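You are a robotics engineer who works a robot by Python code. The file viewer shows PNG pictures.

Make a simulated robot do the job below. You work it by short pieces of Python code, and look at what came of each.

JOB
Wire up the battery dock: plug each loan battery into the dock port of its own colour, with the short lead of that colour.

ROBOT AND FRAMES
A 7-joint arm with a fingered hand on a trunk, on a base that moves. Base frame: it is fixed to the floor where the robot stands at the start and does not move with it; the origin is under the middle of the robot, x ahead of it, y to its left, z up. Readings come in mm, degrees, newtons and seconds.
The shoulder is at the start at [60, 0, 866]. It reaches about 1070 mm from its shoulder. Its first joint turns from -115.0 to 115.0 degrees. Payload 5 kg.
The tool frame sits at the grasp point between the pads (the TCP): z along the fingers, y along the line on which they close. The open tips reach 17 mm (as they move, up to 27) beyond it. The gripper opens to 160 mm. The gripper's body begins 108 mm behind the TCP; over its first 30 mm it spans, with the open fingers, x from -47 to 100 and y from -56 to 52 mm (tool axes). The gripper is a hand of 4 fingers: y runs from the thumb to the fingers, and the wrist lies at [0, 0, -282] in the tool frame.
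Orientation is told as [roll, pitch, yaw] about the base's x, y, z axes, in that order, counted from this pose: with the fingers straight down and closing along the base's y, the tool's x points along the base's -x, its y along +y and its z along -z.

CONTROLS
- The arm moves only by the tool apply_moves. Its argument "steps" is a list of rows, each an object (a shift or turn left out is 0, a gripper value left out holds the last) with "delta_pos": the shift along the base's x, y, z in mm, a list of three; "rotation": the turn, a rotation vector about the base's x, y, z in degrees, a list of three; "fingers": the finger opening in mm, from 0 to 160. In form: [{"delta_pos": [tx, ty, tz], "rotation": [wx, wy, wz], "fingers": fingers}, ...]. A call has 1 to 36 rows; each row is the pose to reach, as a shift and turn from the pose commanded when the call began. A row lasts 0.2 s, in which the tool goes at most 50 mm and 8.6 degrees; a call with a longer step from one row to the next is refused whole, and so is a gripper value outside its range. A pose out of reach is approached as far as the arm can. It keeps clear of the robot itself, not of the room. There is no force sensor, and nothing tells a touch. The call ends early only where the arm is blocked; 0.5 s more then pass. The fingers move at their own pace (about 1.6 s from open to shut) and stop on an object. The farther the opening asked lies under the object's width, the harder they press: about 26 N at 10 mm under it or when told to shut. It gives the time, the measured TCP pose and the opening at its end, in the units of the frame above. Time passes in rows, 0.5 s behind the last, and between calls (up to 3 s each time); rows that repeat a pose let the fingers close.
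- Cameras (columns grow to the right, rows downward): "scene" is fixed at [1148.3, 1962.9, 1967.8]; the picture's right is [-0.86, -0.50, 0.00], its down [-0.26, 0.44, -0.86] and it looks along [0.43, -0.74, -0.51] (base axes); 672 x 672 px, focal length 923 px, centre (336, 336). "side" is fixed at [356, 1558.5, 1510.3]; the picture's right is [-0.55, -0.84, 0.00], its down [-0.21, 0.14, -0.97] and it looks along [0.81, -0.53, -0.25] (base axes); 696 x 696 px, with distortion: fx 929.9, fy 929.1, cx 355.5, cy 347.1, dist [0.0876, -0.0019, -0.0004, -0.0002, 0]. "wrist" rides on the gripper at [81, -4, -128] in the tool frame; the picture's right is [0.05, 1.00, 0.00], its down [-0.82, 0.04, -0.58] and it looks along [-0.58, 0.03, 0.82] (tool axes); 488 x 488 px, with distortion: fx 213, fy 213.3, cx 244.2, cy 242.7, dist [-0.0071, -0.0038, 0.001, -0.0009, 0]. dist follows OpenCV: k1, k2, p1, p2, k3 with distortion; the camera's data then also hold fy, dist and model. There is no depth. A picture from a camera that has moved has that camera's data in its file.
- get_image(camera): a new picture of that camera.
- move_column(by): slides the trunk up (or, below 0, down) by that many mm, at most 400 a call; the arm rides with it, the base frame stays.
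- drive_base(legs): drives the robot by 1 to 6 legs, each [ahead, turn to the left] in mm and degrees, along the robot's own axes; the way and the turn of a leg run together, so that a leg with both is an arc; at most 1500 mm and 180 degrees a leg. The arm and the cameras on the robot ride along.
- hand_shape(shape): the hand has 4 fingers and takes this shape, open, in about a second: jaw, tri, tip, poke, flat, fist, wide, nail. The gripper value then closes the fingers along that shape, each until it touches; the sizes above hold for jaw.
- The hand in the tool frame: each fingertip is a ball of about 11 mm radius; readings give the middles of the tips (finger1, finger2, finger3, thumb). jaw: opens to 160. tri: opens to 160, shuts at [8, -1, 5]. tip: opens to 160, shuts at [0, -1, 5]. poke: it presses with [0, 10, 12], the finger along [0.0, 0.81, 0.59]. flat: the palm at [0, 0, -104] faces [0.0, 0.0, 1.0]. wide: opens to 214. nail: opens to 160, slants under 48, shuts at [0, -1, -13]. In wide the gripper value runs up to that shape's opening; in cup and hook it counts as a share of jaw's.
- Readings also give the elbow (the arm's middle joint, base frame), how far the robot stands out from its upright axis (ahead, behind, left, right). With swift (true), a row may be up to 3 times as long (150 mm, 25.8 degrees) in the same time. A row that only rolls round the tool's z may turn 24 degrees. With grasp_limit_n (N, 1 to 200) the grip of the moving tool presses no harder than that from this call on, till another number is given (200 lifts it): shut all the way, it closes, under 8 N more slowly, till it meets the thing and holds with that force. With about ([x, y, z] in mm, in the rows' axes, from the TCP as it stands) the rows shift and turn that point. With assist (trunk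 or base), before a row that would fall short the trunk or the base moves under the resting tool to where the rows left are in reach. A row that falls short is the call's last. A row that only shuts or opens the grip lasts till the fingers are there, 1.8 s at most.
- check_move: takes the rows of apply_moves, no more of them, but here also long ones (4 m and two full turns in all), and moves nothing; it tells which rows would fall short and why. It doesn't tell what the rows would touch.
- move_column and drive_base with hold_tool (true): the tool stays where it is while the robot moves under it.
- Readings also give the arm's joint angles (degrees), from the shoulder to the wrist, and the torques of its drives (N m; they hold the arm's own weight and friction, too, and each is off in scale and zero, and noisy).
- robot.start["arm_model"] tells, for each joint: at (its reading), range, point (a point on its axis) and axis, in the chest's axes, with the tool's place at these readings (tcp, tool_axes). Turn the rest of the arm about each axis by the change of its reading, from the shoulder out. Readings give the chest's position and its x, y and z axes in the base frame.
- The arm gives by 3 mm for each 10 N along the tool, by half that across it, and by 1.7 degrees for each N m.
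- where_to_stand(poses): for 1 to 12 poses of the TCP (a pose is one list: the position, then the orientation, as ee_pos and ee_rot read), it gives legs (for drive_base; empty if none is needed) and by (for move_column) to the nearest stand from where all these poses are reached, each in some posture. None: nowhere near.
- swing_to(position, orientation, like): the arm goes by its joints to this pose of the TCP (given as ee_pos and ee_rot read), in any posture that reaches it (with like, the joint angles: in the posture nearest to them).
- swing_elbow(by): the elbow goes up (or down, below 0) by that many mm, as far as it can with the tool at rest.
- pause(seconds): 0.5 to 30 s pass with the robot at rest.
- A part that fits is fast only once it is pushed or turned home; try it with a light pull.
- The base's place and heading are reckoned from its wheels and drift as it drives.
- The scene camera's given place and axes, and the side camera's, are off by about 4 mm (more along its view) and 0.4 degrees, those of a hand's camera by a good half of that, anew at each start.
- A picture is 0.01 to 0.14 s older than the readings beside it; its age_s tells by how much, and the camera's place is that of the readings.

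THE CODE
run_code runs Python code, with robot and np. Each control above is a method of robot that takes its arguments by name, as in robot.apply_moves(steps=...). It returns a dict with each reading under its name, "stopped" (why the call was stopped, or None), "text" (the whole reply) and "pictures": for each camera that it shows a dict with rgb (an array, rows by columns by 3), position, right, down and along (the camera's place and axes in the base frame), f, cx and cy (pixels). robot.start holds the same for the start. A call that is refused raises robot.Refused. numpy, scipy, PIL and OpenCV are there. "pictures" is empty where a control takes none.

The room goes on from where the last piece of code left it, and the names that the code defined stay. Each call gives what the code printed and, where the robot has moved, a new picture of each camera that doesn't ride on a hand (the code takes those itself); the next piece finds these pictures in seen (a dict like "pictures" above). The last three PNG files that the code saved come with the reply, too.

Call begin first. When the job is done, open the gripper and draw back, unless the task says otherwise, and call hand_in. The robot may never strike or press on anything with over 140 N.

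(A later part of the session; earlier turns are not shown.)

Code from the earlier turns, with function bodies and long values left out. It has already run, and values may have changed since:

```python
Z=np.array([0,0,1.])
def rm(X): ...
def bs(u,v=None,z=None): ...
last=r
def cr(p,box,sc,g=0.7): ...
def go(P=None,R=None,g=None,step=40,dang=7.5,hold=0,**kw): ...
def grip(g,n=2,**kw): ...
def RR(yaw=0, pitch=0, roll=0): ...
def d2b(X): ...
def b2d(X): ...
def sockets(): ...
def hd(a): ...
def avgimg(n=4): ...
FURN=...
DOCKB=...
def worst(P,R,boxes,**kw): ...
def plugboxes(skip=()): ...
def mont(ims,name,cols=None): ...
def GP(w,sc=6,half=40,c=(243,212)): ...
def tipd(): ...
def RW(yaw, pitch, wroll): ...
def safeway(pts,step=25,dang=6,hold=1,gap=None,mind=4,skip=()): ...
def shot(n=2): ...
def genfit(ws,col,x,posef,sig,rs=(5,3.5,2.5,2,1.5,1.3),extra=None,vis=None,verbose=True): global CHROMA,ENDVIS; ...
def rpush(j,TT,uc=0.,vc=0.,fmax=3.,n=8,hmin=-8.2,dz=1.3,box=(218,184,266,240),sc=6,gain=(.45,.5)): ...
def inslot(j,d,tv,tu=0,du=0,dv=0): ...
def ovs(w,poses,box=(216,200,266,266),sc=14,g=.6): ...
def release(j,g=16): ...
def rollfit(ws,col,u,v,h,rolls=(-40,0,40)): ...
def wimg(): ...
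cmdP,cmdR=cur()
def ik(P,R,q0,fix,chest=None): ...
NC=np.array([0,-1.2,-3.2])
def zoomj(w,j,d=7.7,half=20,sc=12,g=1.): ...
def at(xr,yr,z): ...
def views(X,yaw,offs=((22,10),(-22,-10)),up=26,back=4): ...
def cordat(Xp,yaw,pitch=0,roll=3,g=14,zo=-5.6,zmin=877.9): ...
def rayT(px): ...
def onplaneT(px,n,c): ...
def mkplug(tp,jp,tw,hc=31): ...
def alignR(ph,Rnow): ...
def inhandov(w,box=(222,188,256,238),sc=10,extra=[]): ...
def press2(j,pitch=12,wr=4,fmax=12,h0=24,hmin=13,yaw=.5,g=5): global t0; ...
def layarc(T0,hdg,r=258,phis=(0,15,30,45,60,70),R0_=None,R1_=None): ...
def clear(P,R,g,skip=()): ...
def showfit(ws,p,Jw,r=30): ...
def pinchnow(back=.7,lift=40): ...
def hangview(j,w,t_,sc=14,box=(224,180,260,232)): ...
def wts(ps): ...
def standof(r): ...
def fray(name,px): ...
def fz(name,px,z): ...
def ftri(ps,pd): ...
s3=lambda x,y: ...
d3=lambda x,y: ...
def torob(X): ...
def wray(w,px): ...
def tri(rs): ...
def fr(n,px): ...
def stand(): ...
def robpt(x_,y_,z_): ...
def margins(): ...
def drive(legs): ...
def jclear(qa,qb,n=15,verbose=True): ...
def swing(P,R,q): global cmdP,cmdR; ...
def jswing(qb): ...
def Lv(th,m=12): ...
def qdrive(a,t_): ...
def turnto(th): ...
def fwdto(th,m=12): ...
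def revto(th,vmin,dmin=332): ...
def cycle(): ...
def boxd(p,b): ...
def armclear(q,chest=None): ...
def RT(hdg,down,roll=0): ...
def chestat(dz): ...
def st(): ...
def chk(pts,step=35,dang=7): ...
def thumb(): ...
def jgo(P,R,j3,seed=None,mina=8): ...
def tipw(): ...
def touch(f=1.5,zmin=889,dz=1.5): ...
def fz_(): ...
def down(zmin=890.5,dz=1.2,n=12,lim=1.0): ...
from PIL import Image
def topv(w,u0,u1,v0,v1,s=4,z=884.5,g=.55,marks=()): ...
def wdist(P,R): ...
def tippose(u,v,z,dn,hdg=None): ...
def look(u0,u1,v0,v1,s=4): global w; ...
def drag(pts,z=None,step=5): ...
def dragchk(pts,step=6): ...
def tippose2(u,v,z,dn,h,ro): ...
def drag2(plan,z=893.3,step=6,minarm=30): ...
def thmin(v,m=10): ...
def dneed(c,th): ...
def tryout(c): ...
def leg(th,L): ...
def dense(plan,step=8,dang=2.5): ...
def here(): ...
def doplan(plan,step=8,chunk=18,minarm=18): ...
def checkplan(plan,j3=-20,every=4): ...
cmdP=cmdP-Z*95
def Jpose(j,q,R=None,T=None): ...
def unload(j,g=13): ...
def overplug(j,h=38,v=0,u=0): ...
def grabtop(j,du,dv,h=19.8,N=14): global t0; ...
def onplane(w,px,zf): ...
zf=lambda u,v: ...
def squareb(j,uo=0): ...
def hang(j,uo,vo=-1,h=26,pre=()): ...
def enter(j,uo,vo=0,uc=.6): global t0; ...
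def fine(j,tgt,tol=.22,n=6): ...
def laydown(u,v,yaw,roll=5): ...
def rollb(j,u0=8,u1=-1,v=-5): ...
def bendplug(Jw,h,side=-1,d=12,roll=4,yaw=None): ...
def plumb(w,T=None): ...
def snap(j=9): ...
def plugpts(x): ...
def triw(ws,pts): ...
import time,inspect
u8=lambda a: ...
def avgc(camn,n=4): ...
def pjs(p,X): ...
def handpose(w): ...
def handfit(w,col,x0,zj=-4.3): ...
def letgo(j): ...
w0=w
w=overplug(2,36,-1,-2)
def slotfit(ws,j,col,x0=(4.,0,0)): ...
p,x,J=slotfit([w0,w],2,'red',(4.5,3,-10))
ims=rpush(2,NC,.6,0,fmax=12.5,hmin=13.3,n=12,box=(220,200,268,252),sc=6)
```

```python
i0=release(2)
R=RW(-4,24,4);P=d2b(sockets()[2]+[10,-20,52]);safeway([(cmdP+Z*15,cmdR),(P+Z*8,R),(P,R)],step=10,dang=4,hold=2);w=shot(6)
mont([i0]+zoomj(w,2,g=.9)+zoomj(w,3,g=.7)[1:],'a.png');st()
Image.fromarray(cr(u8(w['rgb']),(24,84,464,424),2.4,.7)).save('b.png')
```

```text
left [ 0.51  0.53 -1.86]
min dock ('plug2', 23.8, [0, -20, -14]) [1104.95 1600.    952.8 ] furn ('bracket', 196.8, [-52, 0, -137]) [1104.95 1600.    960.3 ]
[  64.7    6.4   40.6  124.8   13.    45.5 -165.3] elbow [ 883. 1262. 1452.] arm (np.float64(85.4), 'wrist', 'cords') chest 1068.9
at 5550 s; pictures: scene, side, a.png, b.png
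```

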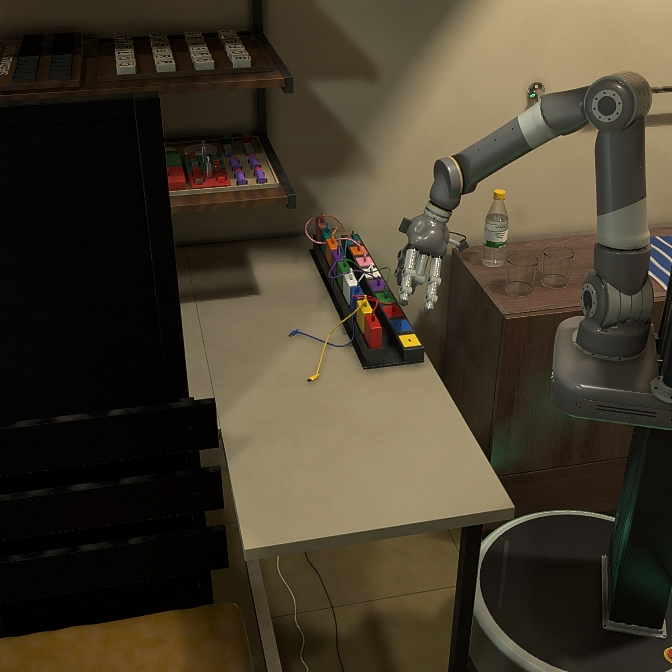

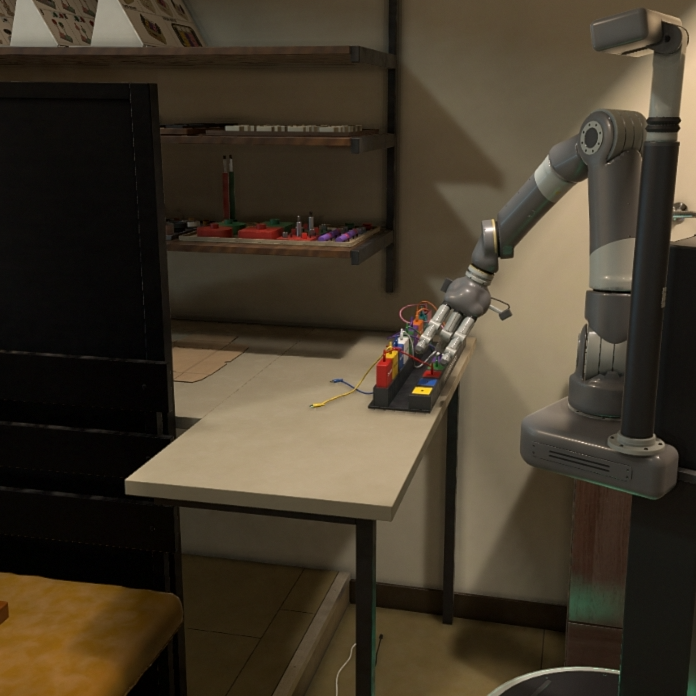

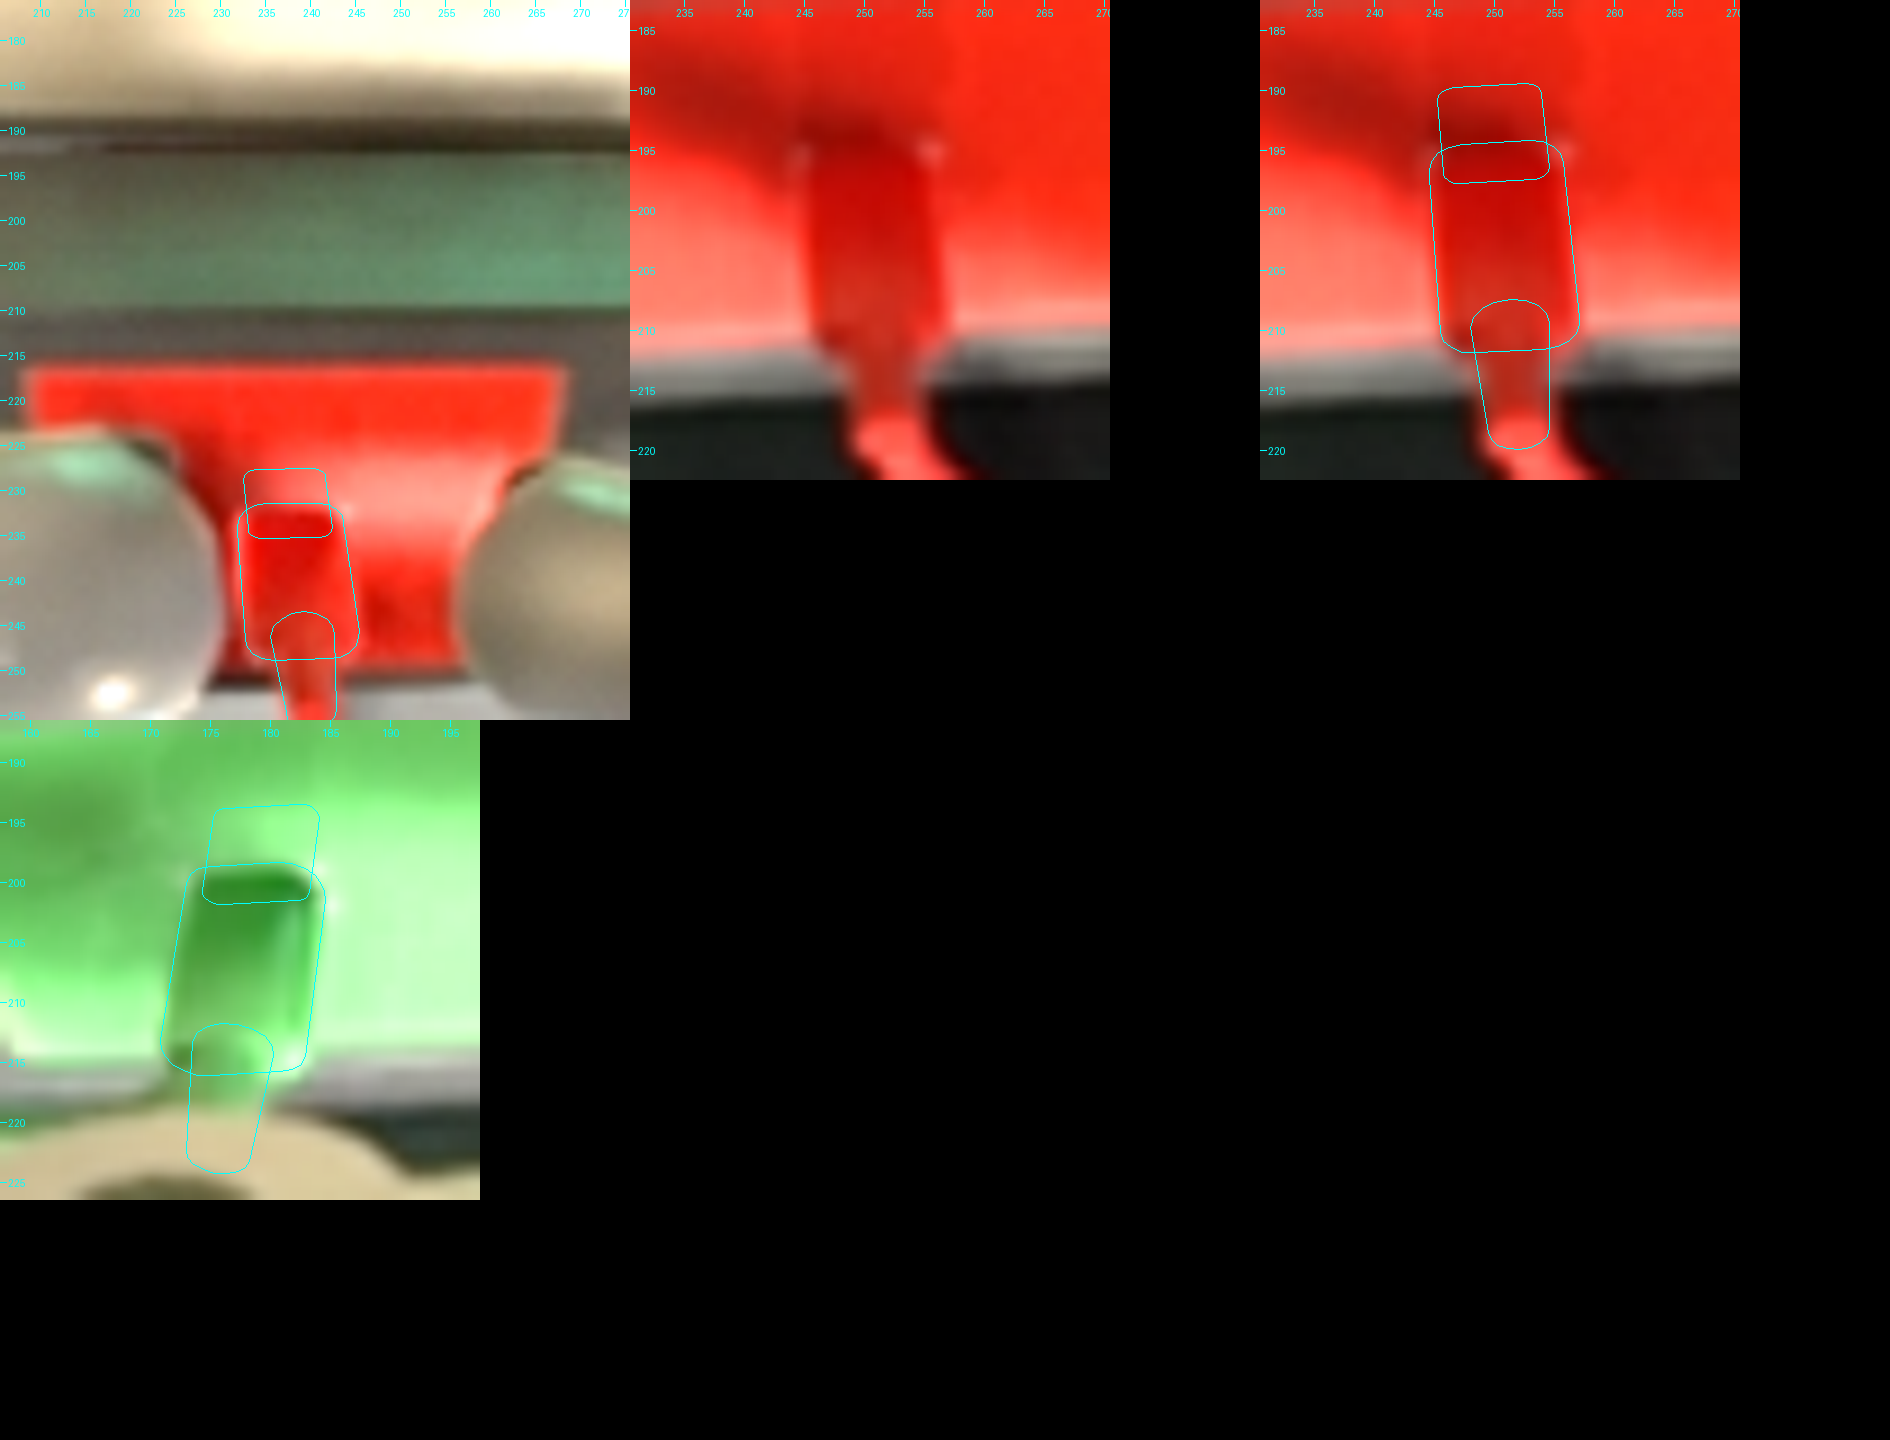

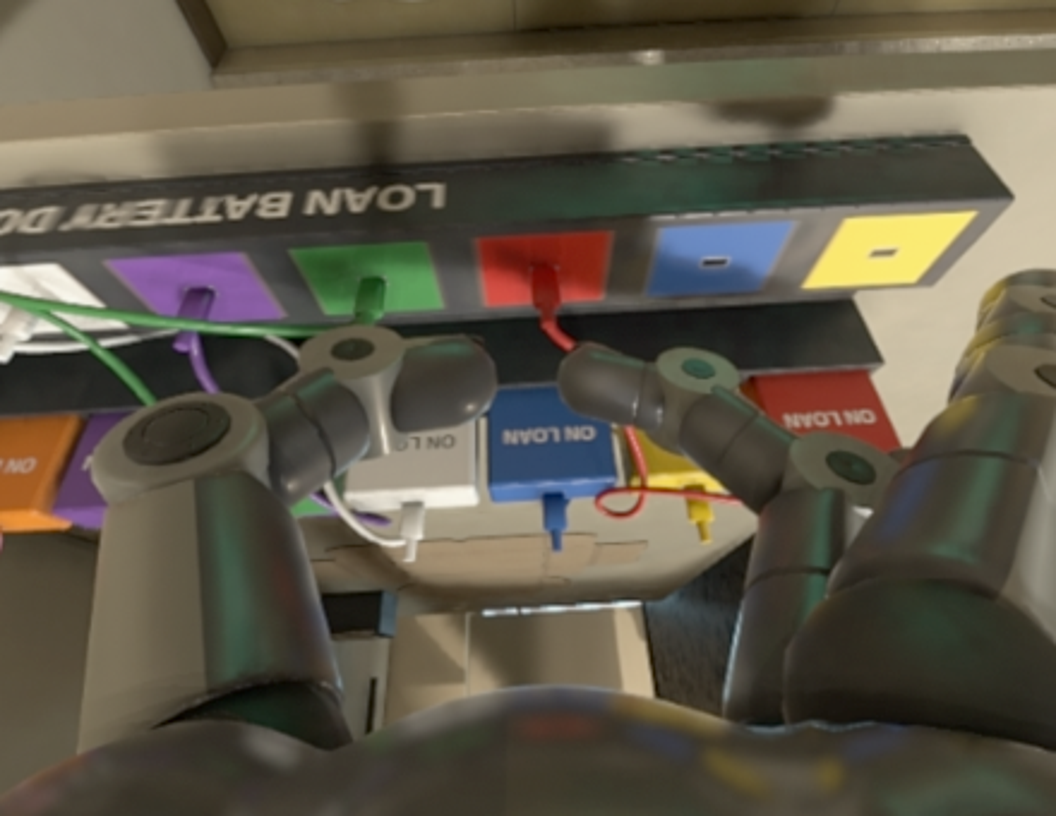

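```python
print(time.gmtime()[3:6])
way=[(bs(1090,1610,1060),RW(-10,15,4)),(bs(1040,1680,1085),RR(-50,5,4)),(bs(1020,1790,1060),RR(-100,0,4))]
safeway(way,step=20,dang=6,hold=2);st();grip(60,3);w=shot(3)
Image.fromarray(cr(u8(w['rgb']),(0,0,488,488),2,.7)).save('a.png')
Image.fromarray(topv(w,880,1200,1700,1920,s=4)).save('b.png')
```

```text
(13, 4, 48)
min dock ('plug3', 54.3, [0, -39, -13]) [1110.33 1604.11  990.15] furn ('bracket', 142.1, [-52, 0, -137]) [1020. 1790. 1060.]
[ 23.7  25.9  39.1  84.4 -41.2  85.  -23.3] elbow [ 944. 1385. 1401.] arm (np.float64(160.9), 'wrist', 'bracket') chest 1068.9
at 5556 s; pictures: scene, side, a.png, b.png
```

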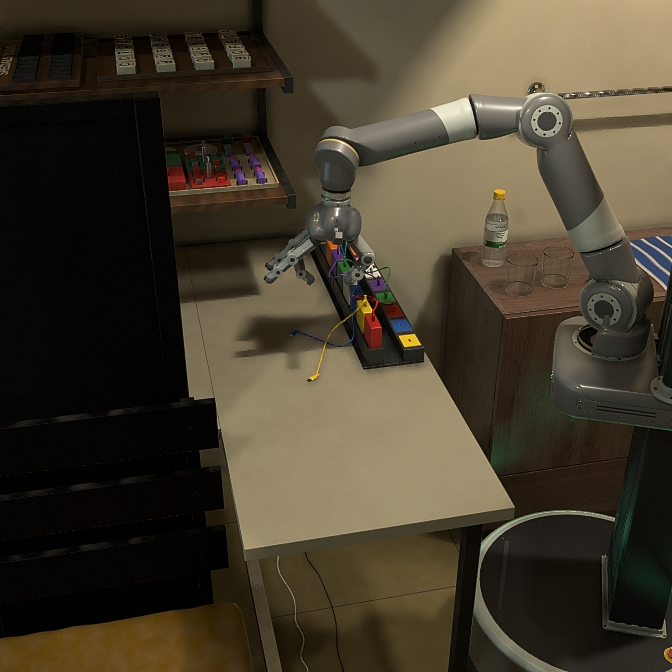

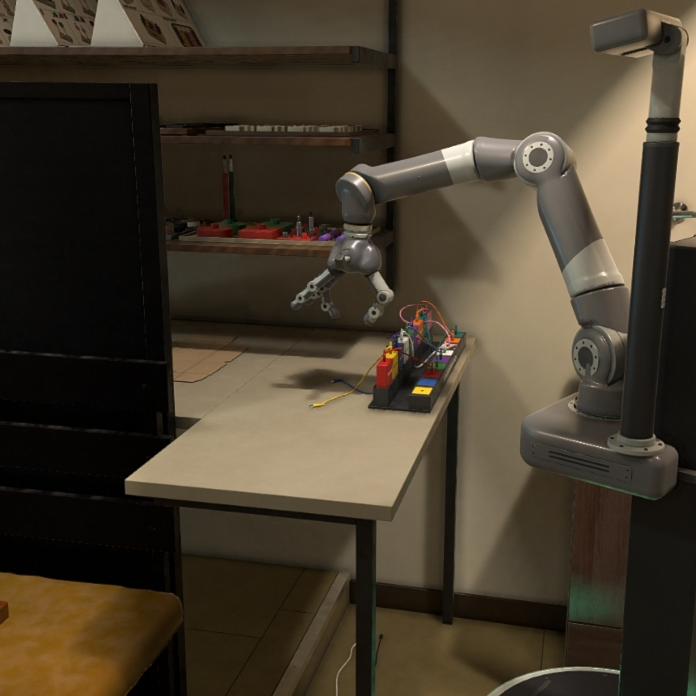

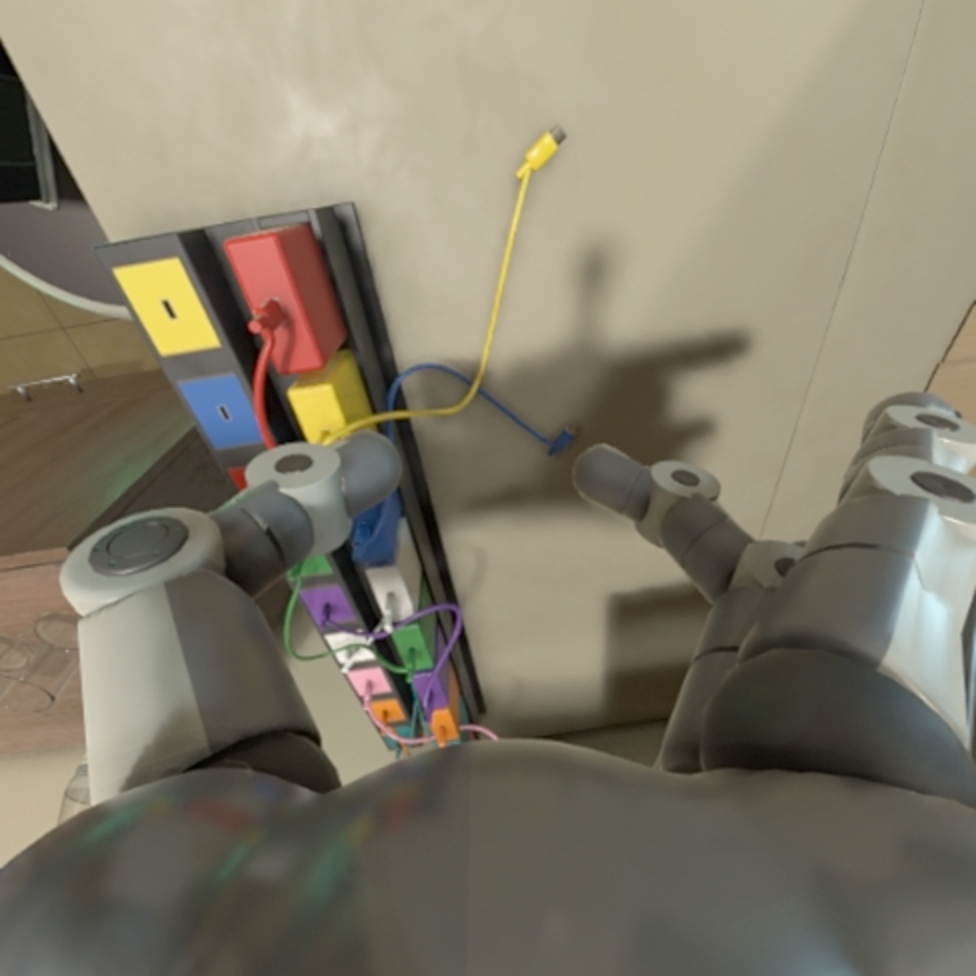

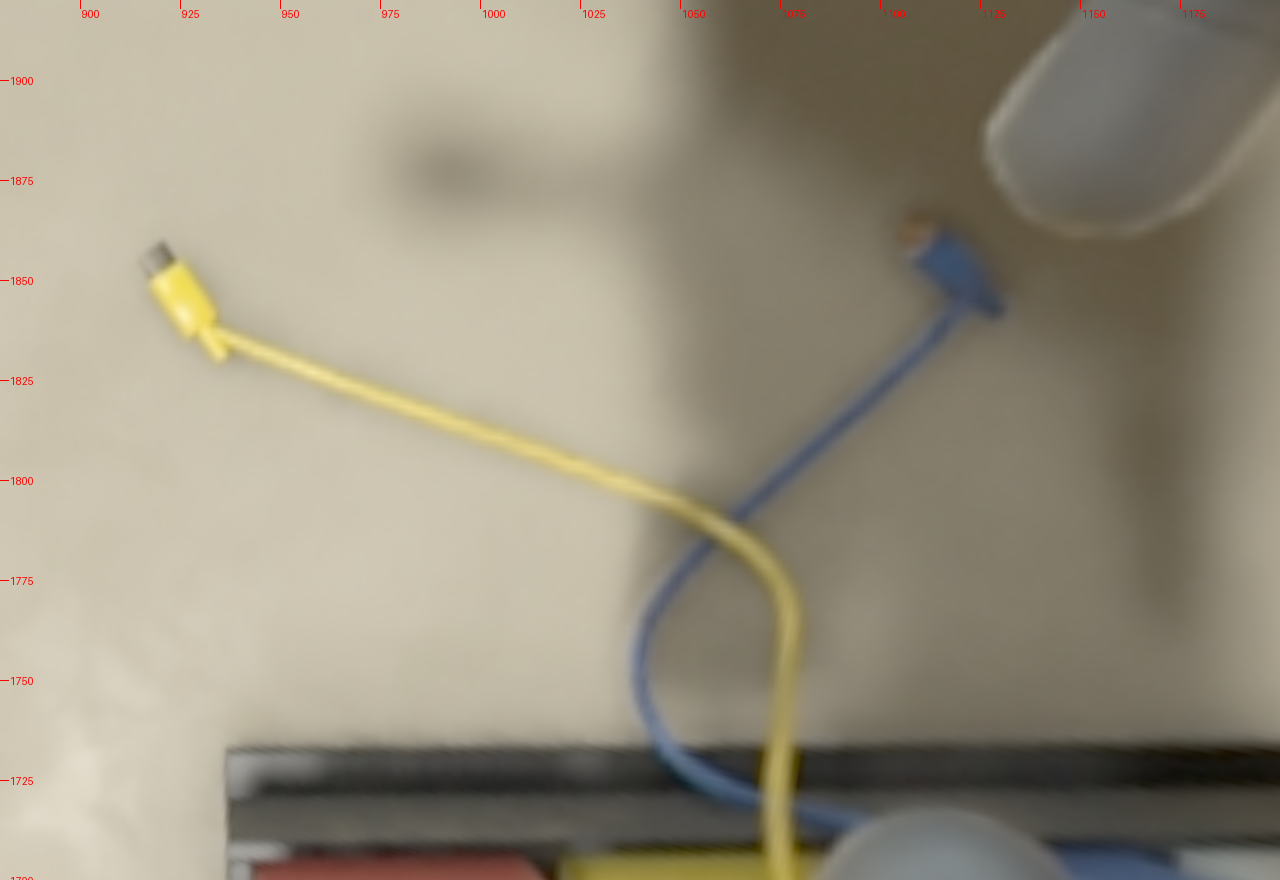

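```python
print(FURN)
BB={k:v for k,v in {**DOCKB,**plugboxes(())}.items() if not k.startswith('desk')}
for yw in (-227,-215,-200):
  for pt in (0,-12):
    R=RR(yw,pt,6);P=bs(1114,1838.5,880)
    q=np.array(last['joint angles'])
    for f in np.linspace(0,1,8): q,c=ik(cmdP+(P-cmdP)*f,RR(-100+(yw+100)*f,pt,6),q,39)
    print(yw,pt,[ (worst(P,R,BB,gap=g_,shut=g_<3,shape='nail')[:2]) for g_ in (14,2)],worst(P,R,FURN,gap=14)[:2],worst(P+Z*35,R,FURN,gap=14)[:2],q.round(0),round(c,2))
```

```text
{'shelf1': ((1220, 1838, 1158), (1720, 3200, 1300)), 'shelf2': ((1228, 1820, 1400), (1720, 3200, 1500)), 'shelf3': ((1228, 1820, 1650), (1720, 3200, 1900)), 'wall': ((1700, 0, 0), (1900, 4000, 2500)), 'panel': ((740, 2100, 0), (810, 3200, 1560)), 'chair': ((100, 2090, 0), (760, 3200, 1000)), 'bottle': ((1430, 1100, 700), (1600, 1270, 1015)), 'cabinet': ((1210, 200, 0), (1700, 1292, 910)), 'bracket': ((1220, 1820, 1140), (1720, 1862, 1300)), 'box': ((1402, 2490, 880), (1520, 2602, 955))}
-227 0 [('holder', -9.1), ('holder', -9.1)] ('bracket', 66.7) ('bracket', 64.8) [ 20.  53.  39.  69. -63.  86. 107.] 0.0
-227 -12 [('holder', -12.4), ('holder', -12.4)] ('bracket', 103.4) ('bracket', 90.1) [ 22.  46.  39.  84. -65.  68. 125.] 0.0
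-215 0 [('holder', 6.0), ('holder', 6.0)] ('bracket', 70.5) ('bracket', 68.1) [ 21.  52.  39.  71. -62.  84.  97.] 0.0
-215 -12 [('holder', 2.0), ('holder', 2.0)] ('bracket', 99.3) ('bracket', 96.2) [ 24.  45.  39.  86. -62.  63. 113.] 0.0
-200 0 [('holder', 30.6), ('holder', 30.6)] ('bracket', 73.7) ('bracket', 71.1) [ 21.  51.  39.  73. -62.  81.  84.] 0.0
-200 -12 [('holder', 26.0), ('holder', 26.0)] ('bracket', 92.2) ('bracket', 88.9) [ 26.  44.  39.  88. -58.  58.  98.] 0.0
at 5556 s; pictures: none, as the robot has not moved
```

```python
grip(14,3)
safeway([(bs(1060,1835,1030),RR(-150,0,6)),(bs(1108,1845,975),RR(-196,0,8))],step=15,dang=6,hold=1);st()
ws=views(bs(1114,1841,884.5),-198,offs=((0,11),(0,0)));st()
p,x=rollfit(ws,'blue',1116,1853,135,rolls=(-15,0,15));Jw=p[0]-15.4*p[1][:,0];print(np.round(x,1),rm(Jw));showfit(ws,p,Jw)
```

```text
min dock ('bats', 53.9, [-30, 124, -14]) [1108. 1845.  975.] furn ('bracket', 70.7, [20, 26, -145]) [1108. 1845.  975.]
[  7.   41.7  17.2  67.3 -45.5  86.7  67.2] elbow [ 958. 1487. 1334.] arm (np.float64(96.0), 'wrist', 'bracket') chest 1069.4
min dock ('bats', 37.9, [-30, 124, -14]) [1112.76 1837.2   910.5 ] furn ('bracket', 72.4, [20, 26, -145]) [1108.53 1844.13  967.83]
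min dock ('holder', 32.4, [-30, 124, -14]) [1112.76 1837.2   910.5 ] furn ('shelf1', 49.2, [0, 0, -262]) [1112.76 1837.2   910.5 ]
[ 12.7  44.9  19.6  71.3 -37.3  78.1  68. ] elbow [ 989. 1481. 1317.] arm (np.float64(41.4), 'wrist', 'cords') chest 1069.4
fit [1118.63 1853.11  885.87  137.07   -0.23   -3.72] 137.3
fit [1118.6  1853.14  885.88  137.05   -0.25   -3.88] 137.2
fit [1118.63 1853.11  885.87  137.06   -0.23   -3.78] 136.3
[1118.6 1853.1  885.9  137.1   -0.2   -3.7] [1124.26 1847.87  885.84]
at 5567 s; pictures: scene, side, a.png
```

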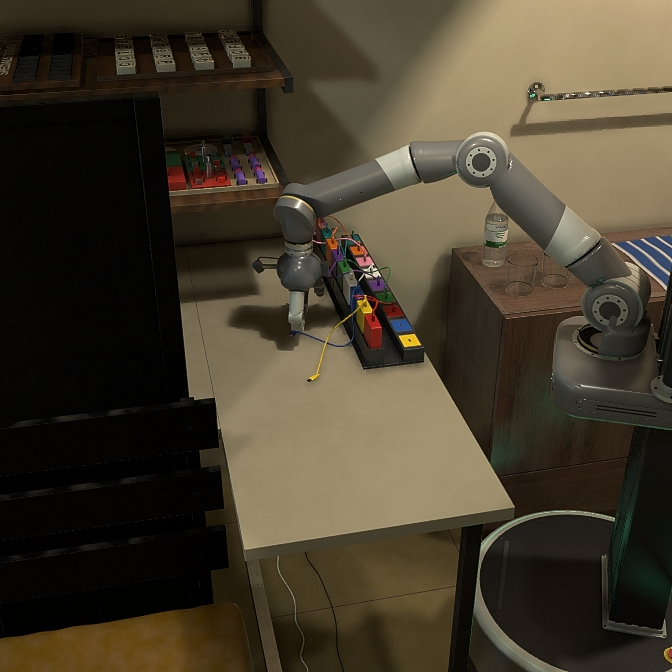

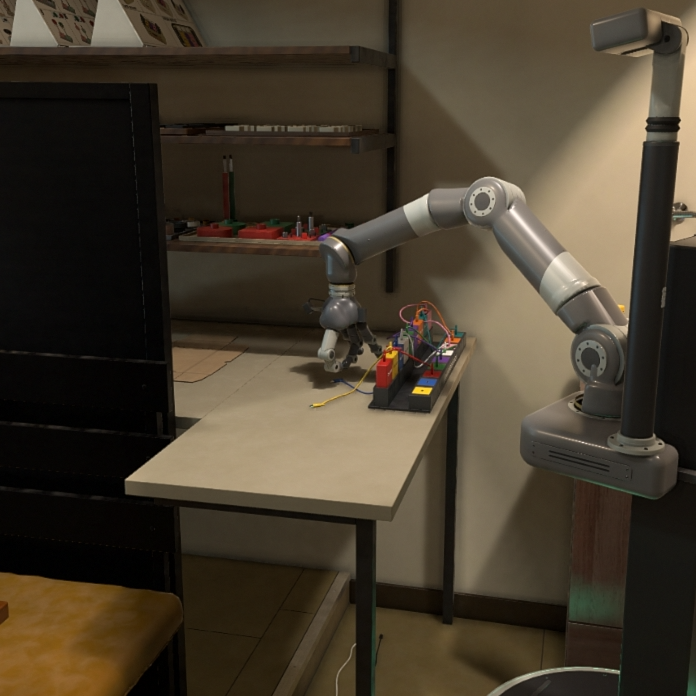

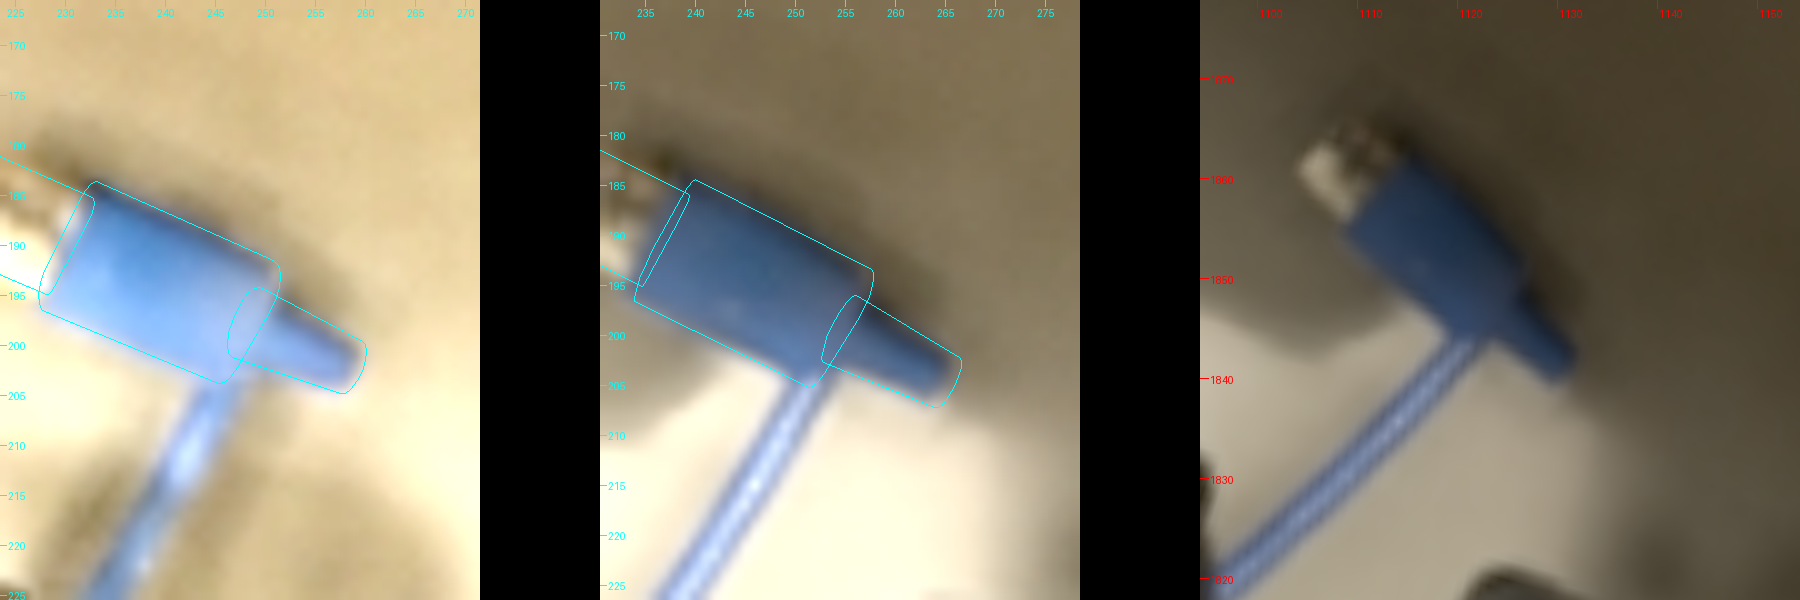

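```python
Xp=Jw+hd(226)*11.6;Xp[2]=884.5
w=cordat(Xp,-206,roll=6,zmin=878.3);st()
Image.fromarray(GP(w,10,40)).save('a.png')
```

```text
min dock ('holder', 20.7, [-30, 124, -14]) [1117.92 1839.08  892.44] furn ('bracket', 53.6, [0, 0, -235]) [1114.05 1837.67  905.99]
min dock ('holder', 20.7, [-30, 124, -14]) [1117.92 1839.08  889.69] furn ('bracket', 67.3, [0, 0, -235]) [1117.92 1839.08  889.69]
[1117.16 1840.11  880.65] pinch pt [-0.94 -0.23 -3.89] J [10.09  3.48 -4.85]
[  8.6  47.2  16.1  71.3 -40.6  75.7  80.3] elbow [ 975. 1503. 1304.] arm (np.float64(36.1), 'wrist', 'cords') chest 1068.5
at 5571 s; pictures: scene, side, a.png
```

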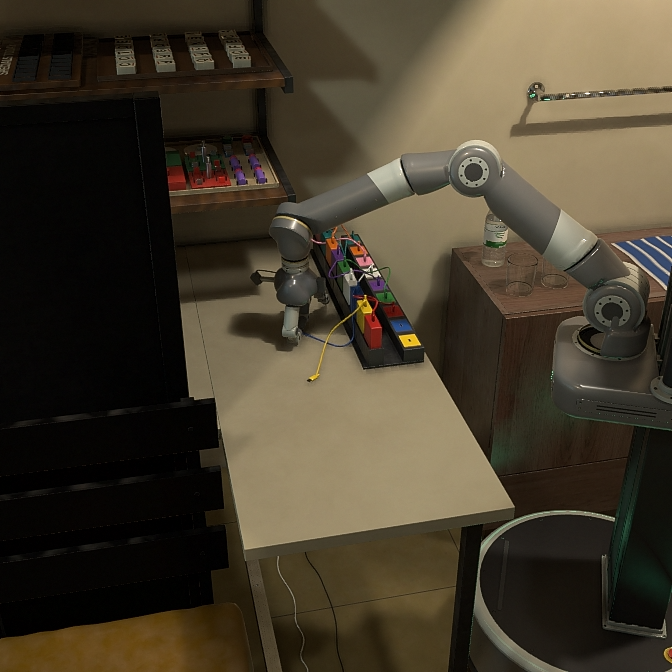

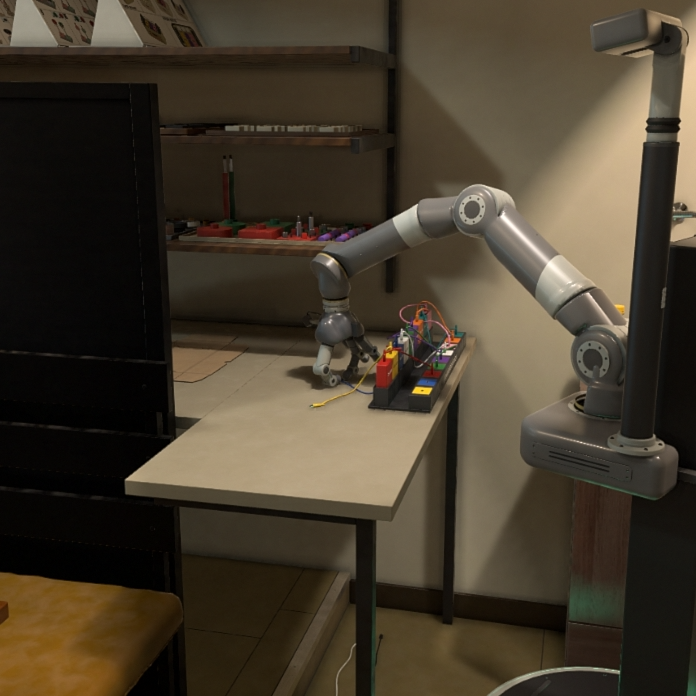

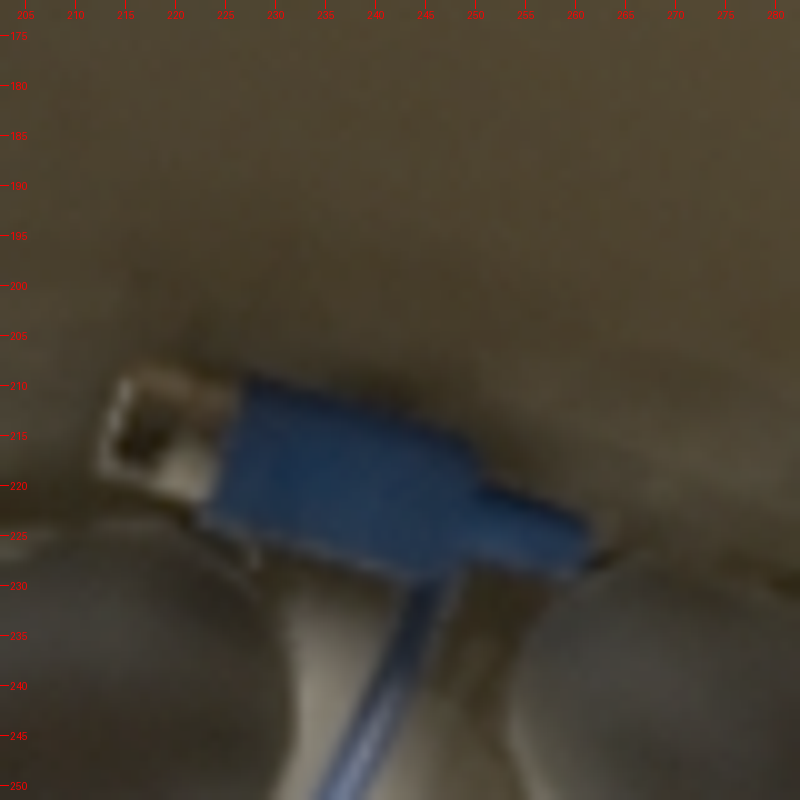

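```python
ims=[]
grip(0,4,grasp_limit_n=5);ims.append(GP(wimg(),6,40,));print('shut',tipd())
JT=np.array([11.5,0,-4.2]);J_=cmdP+cmdR@JT+Z*2.5
pts=[(J_-RR(yw,0,7)@JT+hd(315)*k*2,RR(yw,0,7)) for k,yw in enumerate((-206,-190,-175,-160,-148))]
safeway(pts,step=3,dang=4,hold=2);ims.append(GP(wimg(),6,40));print(tipd())
go(cmdP+Z*12+hd(135)*4,step=3,hold=0);go(cmdP+Z*25+hd(135)*12,step=5,hold=3);w=avgimg(3);ims.append(GP(w,6,40));print(tipd())
mont(ims,'a.png');Image.fromarray(cr(u8(w['rgb']),(0,0,488,488),2,.6)).save('b.png')
```

```text
shut 19.3
min dock ('holder', 21.3, [-30, 124, -14]) [1119.68 1839.47  880.81] furn ('bracket', 52.7, [0, 0, -262]) [1136.44 1834.89  880.81]
19.3
19.3
at 5580 s; pictures: scene, side, a.png, b.png
```

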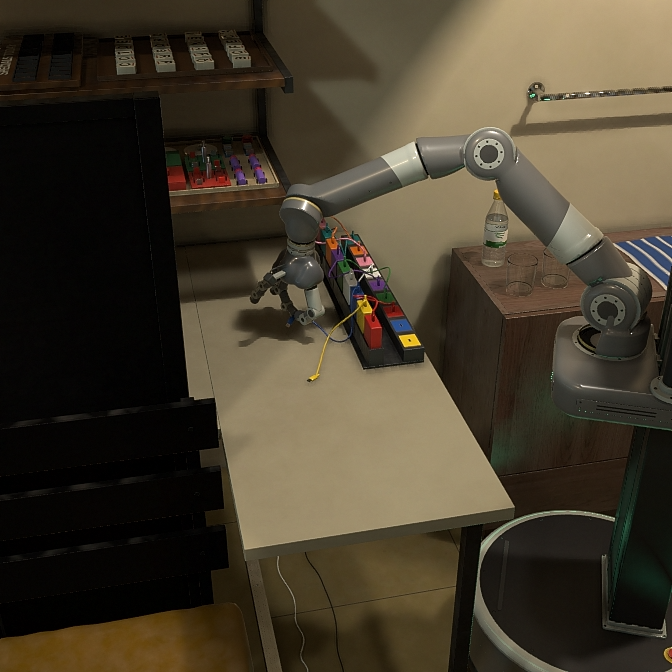

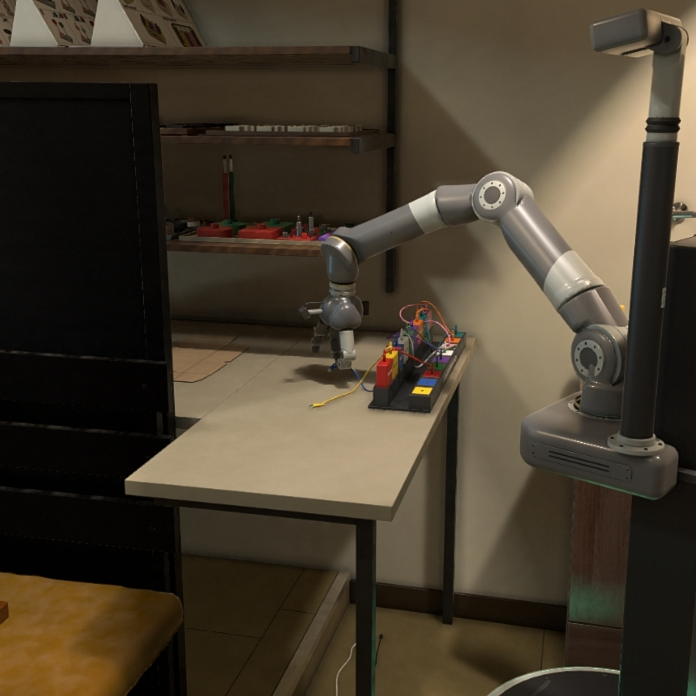

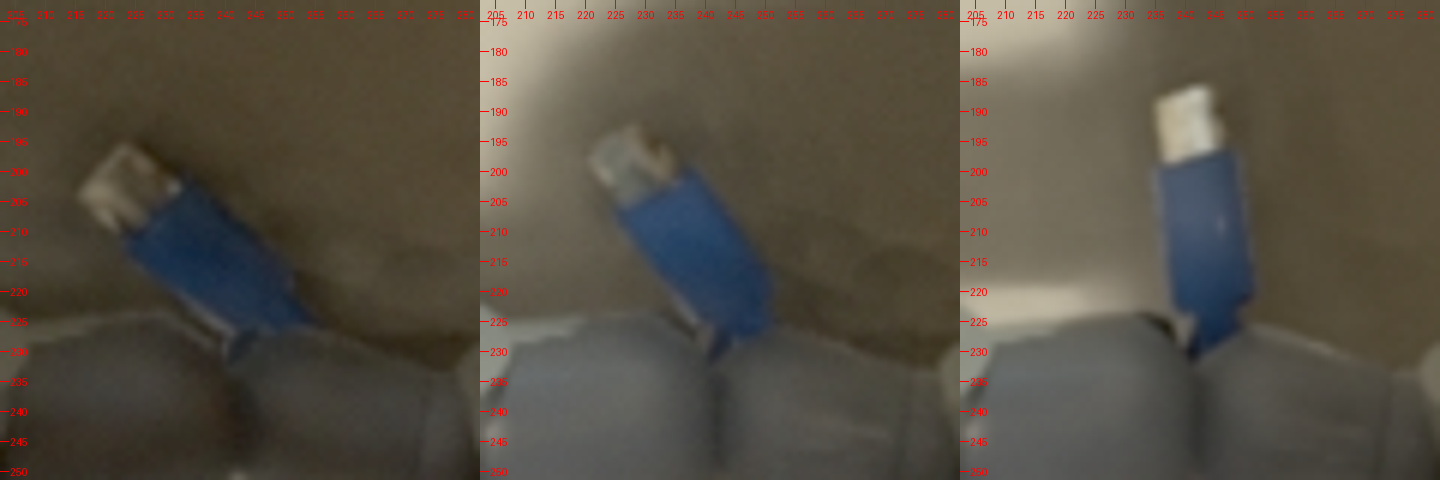

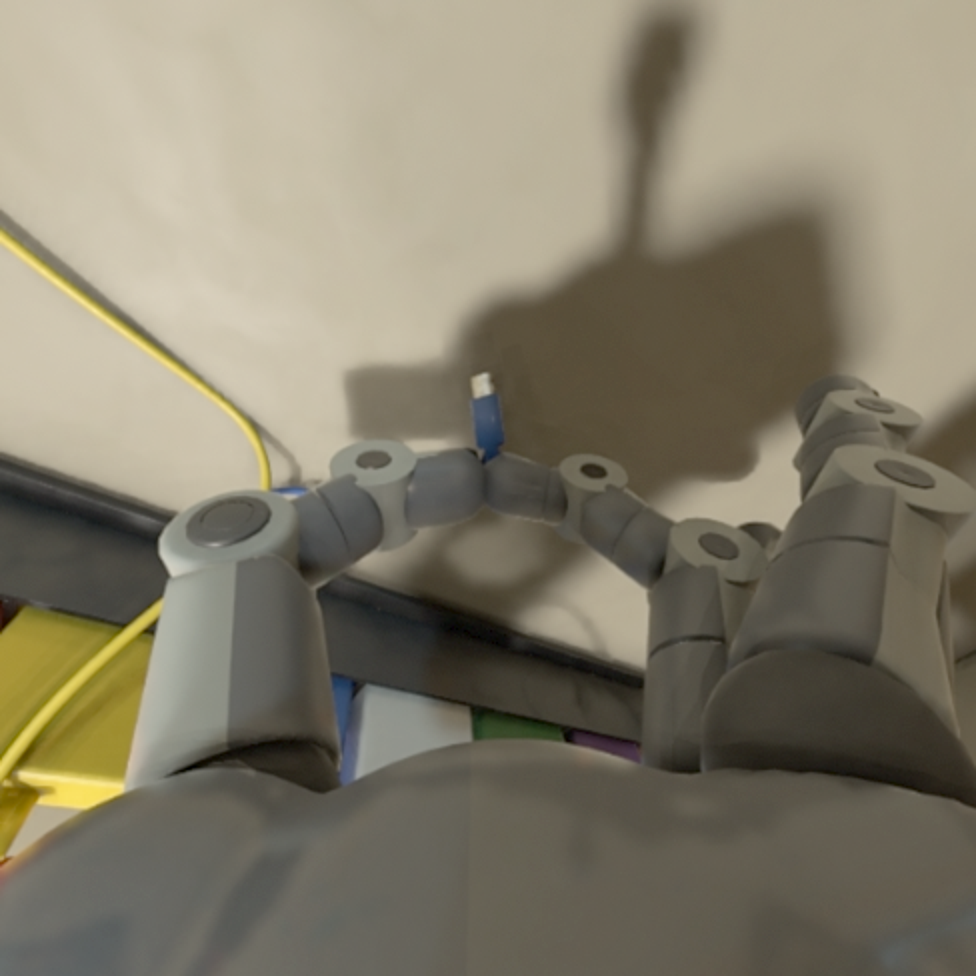

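```python
way=[(bs(1122,1895,950),RR(-160,0,7)),(bs(1118,1905,1030),RR(-165,0,7)),(bs(1112,1870,1125),RR(-160,0,6)),(bs(1105,1785,1190),RR(-140,0,6))]
if chk(way):
    safeway(way,step=14,dang=5,hold=2);st();w=avgimg(2);s1=avgc('side',2);s2=avgc('scene',2)
    mont([cr(u8(w['rgb']),(44,44,444,444),1.6,.7),cr(u8(s1['rgb']),(300,250,480,430),3.6,.6),cr(u8(s2['rgb']),(270,200,450,380),3.6,.6)],'a.png');print(tipd())
```

```text
12 True 
min dock ('bats', 82.9, [-20, -26, -125]) [1124.5  1855.96  924.25] furn ('shelf1', -22.3, [-30, 124, -14]) [1109.38 1838.12 1149.38]
Traceback (most recent call last):
  File "code871", line 3, in <module>
    safeway(way,step=14,dang=5,hold=2);st();w=avgimg(2);s1=avgc('side',2);s2=avgc('scene',2)
    ~~~~~~~^^^^^^^^^^^^^^^^^^^^^^^^^^^
  File "code237", line 8, in safeway
    if ds[i][1]<mind or df[k][1]<8: raise RuntimeError('not clear')
                                    ^^^^^^^^^^^^^^^^^^^^^^^^^^^^^^^
RuntimeError: not clear
at 5580 s; pictures: scene, side
```

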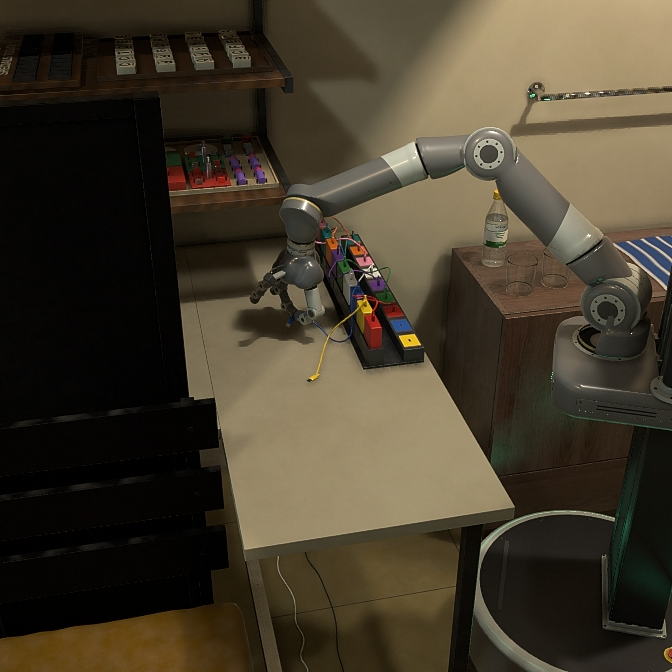

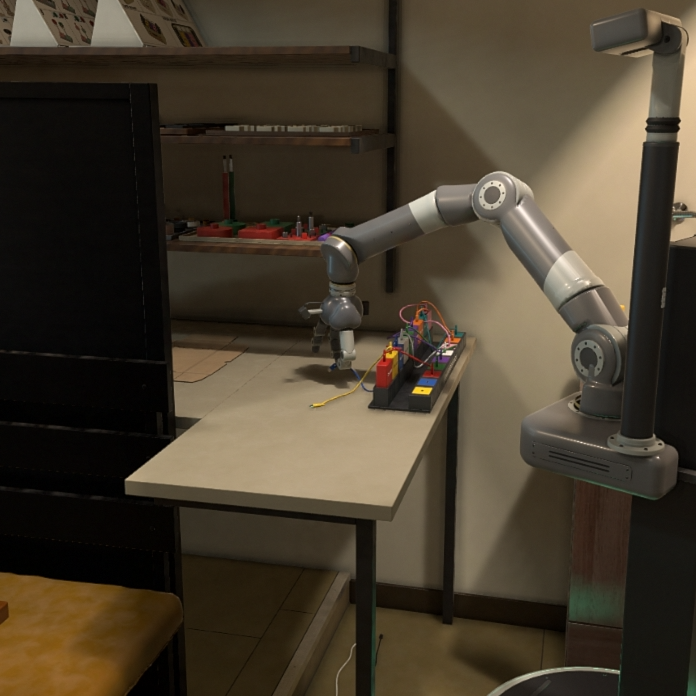

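```python
way=[(bs(1120,1895,950),RR(-155,0,6)),(bs(1110,1900,1020),RR(-150,0,5)),(bs(1062,1865,1105),RR(-140,0,5)),(bs(1058,1780,1175),RR(-125,0,5))]
if chk(way):
    safeway(way,step=14,dang=5,hold=2);st();w=avgimg(2);s1=avgc('side',2);s2=avgc('scene',2)
    mont([cr(u8(w['rgb']),(44,44,444,444),1.6,.7),cr(u8(s1['rgb']),(300,250,480,430),3.6,.6),cr(u8(s2['rgb']),(270,200,450,380),3.6,.6)],'a.png');print(tipd())
```

```text
12 True 
min dock ('bats', 82.8, [-20, -26, -125]) [1124.1  1855.96  924.25] furn ('shelf1', 40.0, [-30, 124, -14]) [1061.   1843.75 1122.5 ]
[ 18.6  23.1  30.3  69.  -45.9 104.  -13.8] elbow [ 923. 1385. 1409.] arm (np.float64(144.2), 'wrist', 'shelf2') chest 1069.9
19.3
at 5587 s; pictures: scene, side, a.png
```

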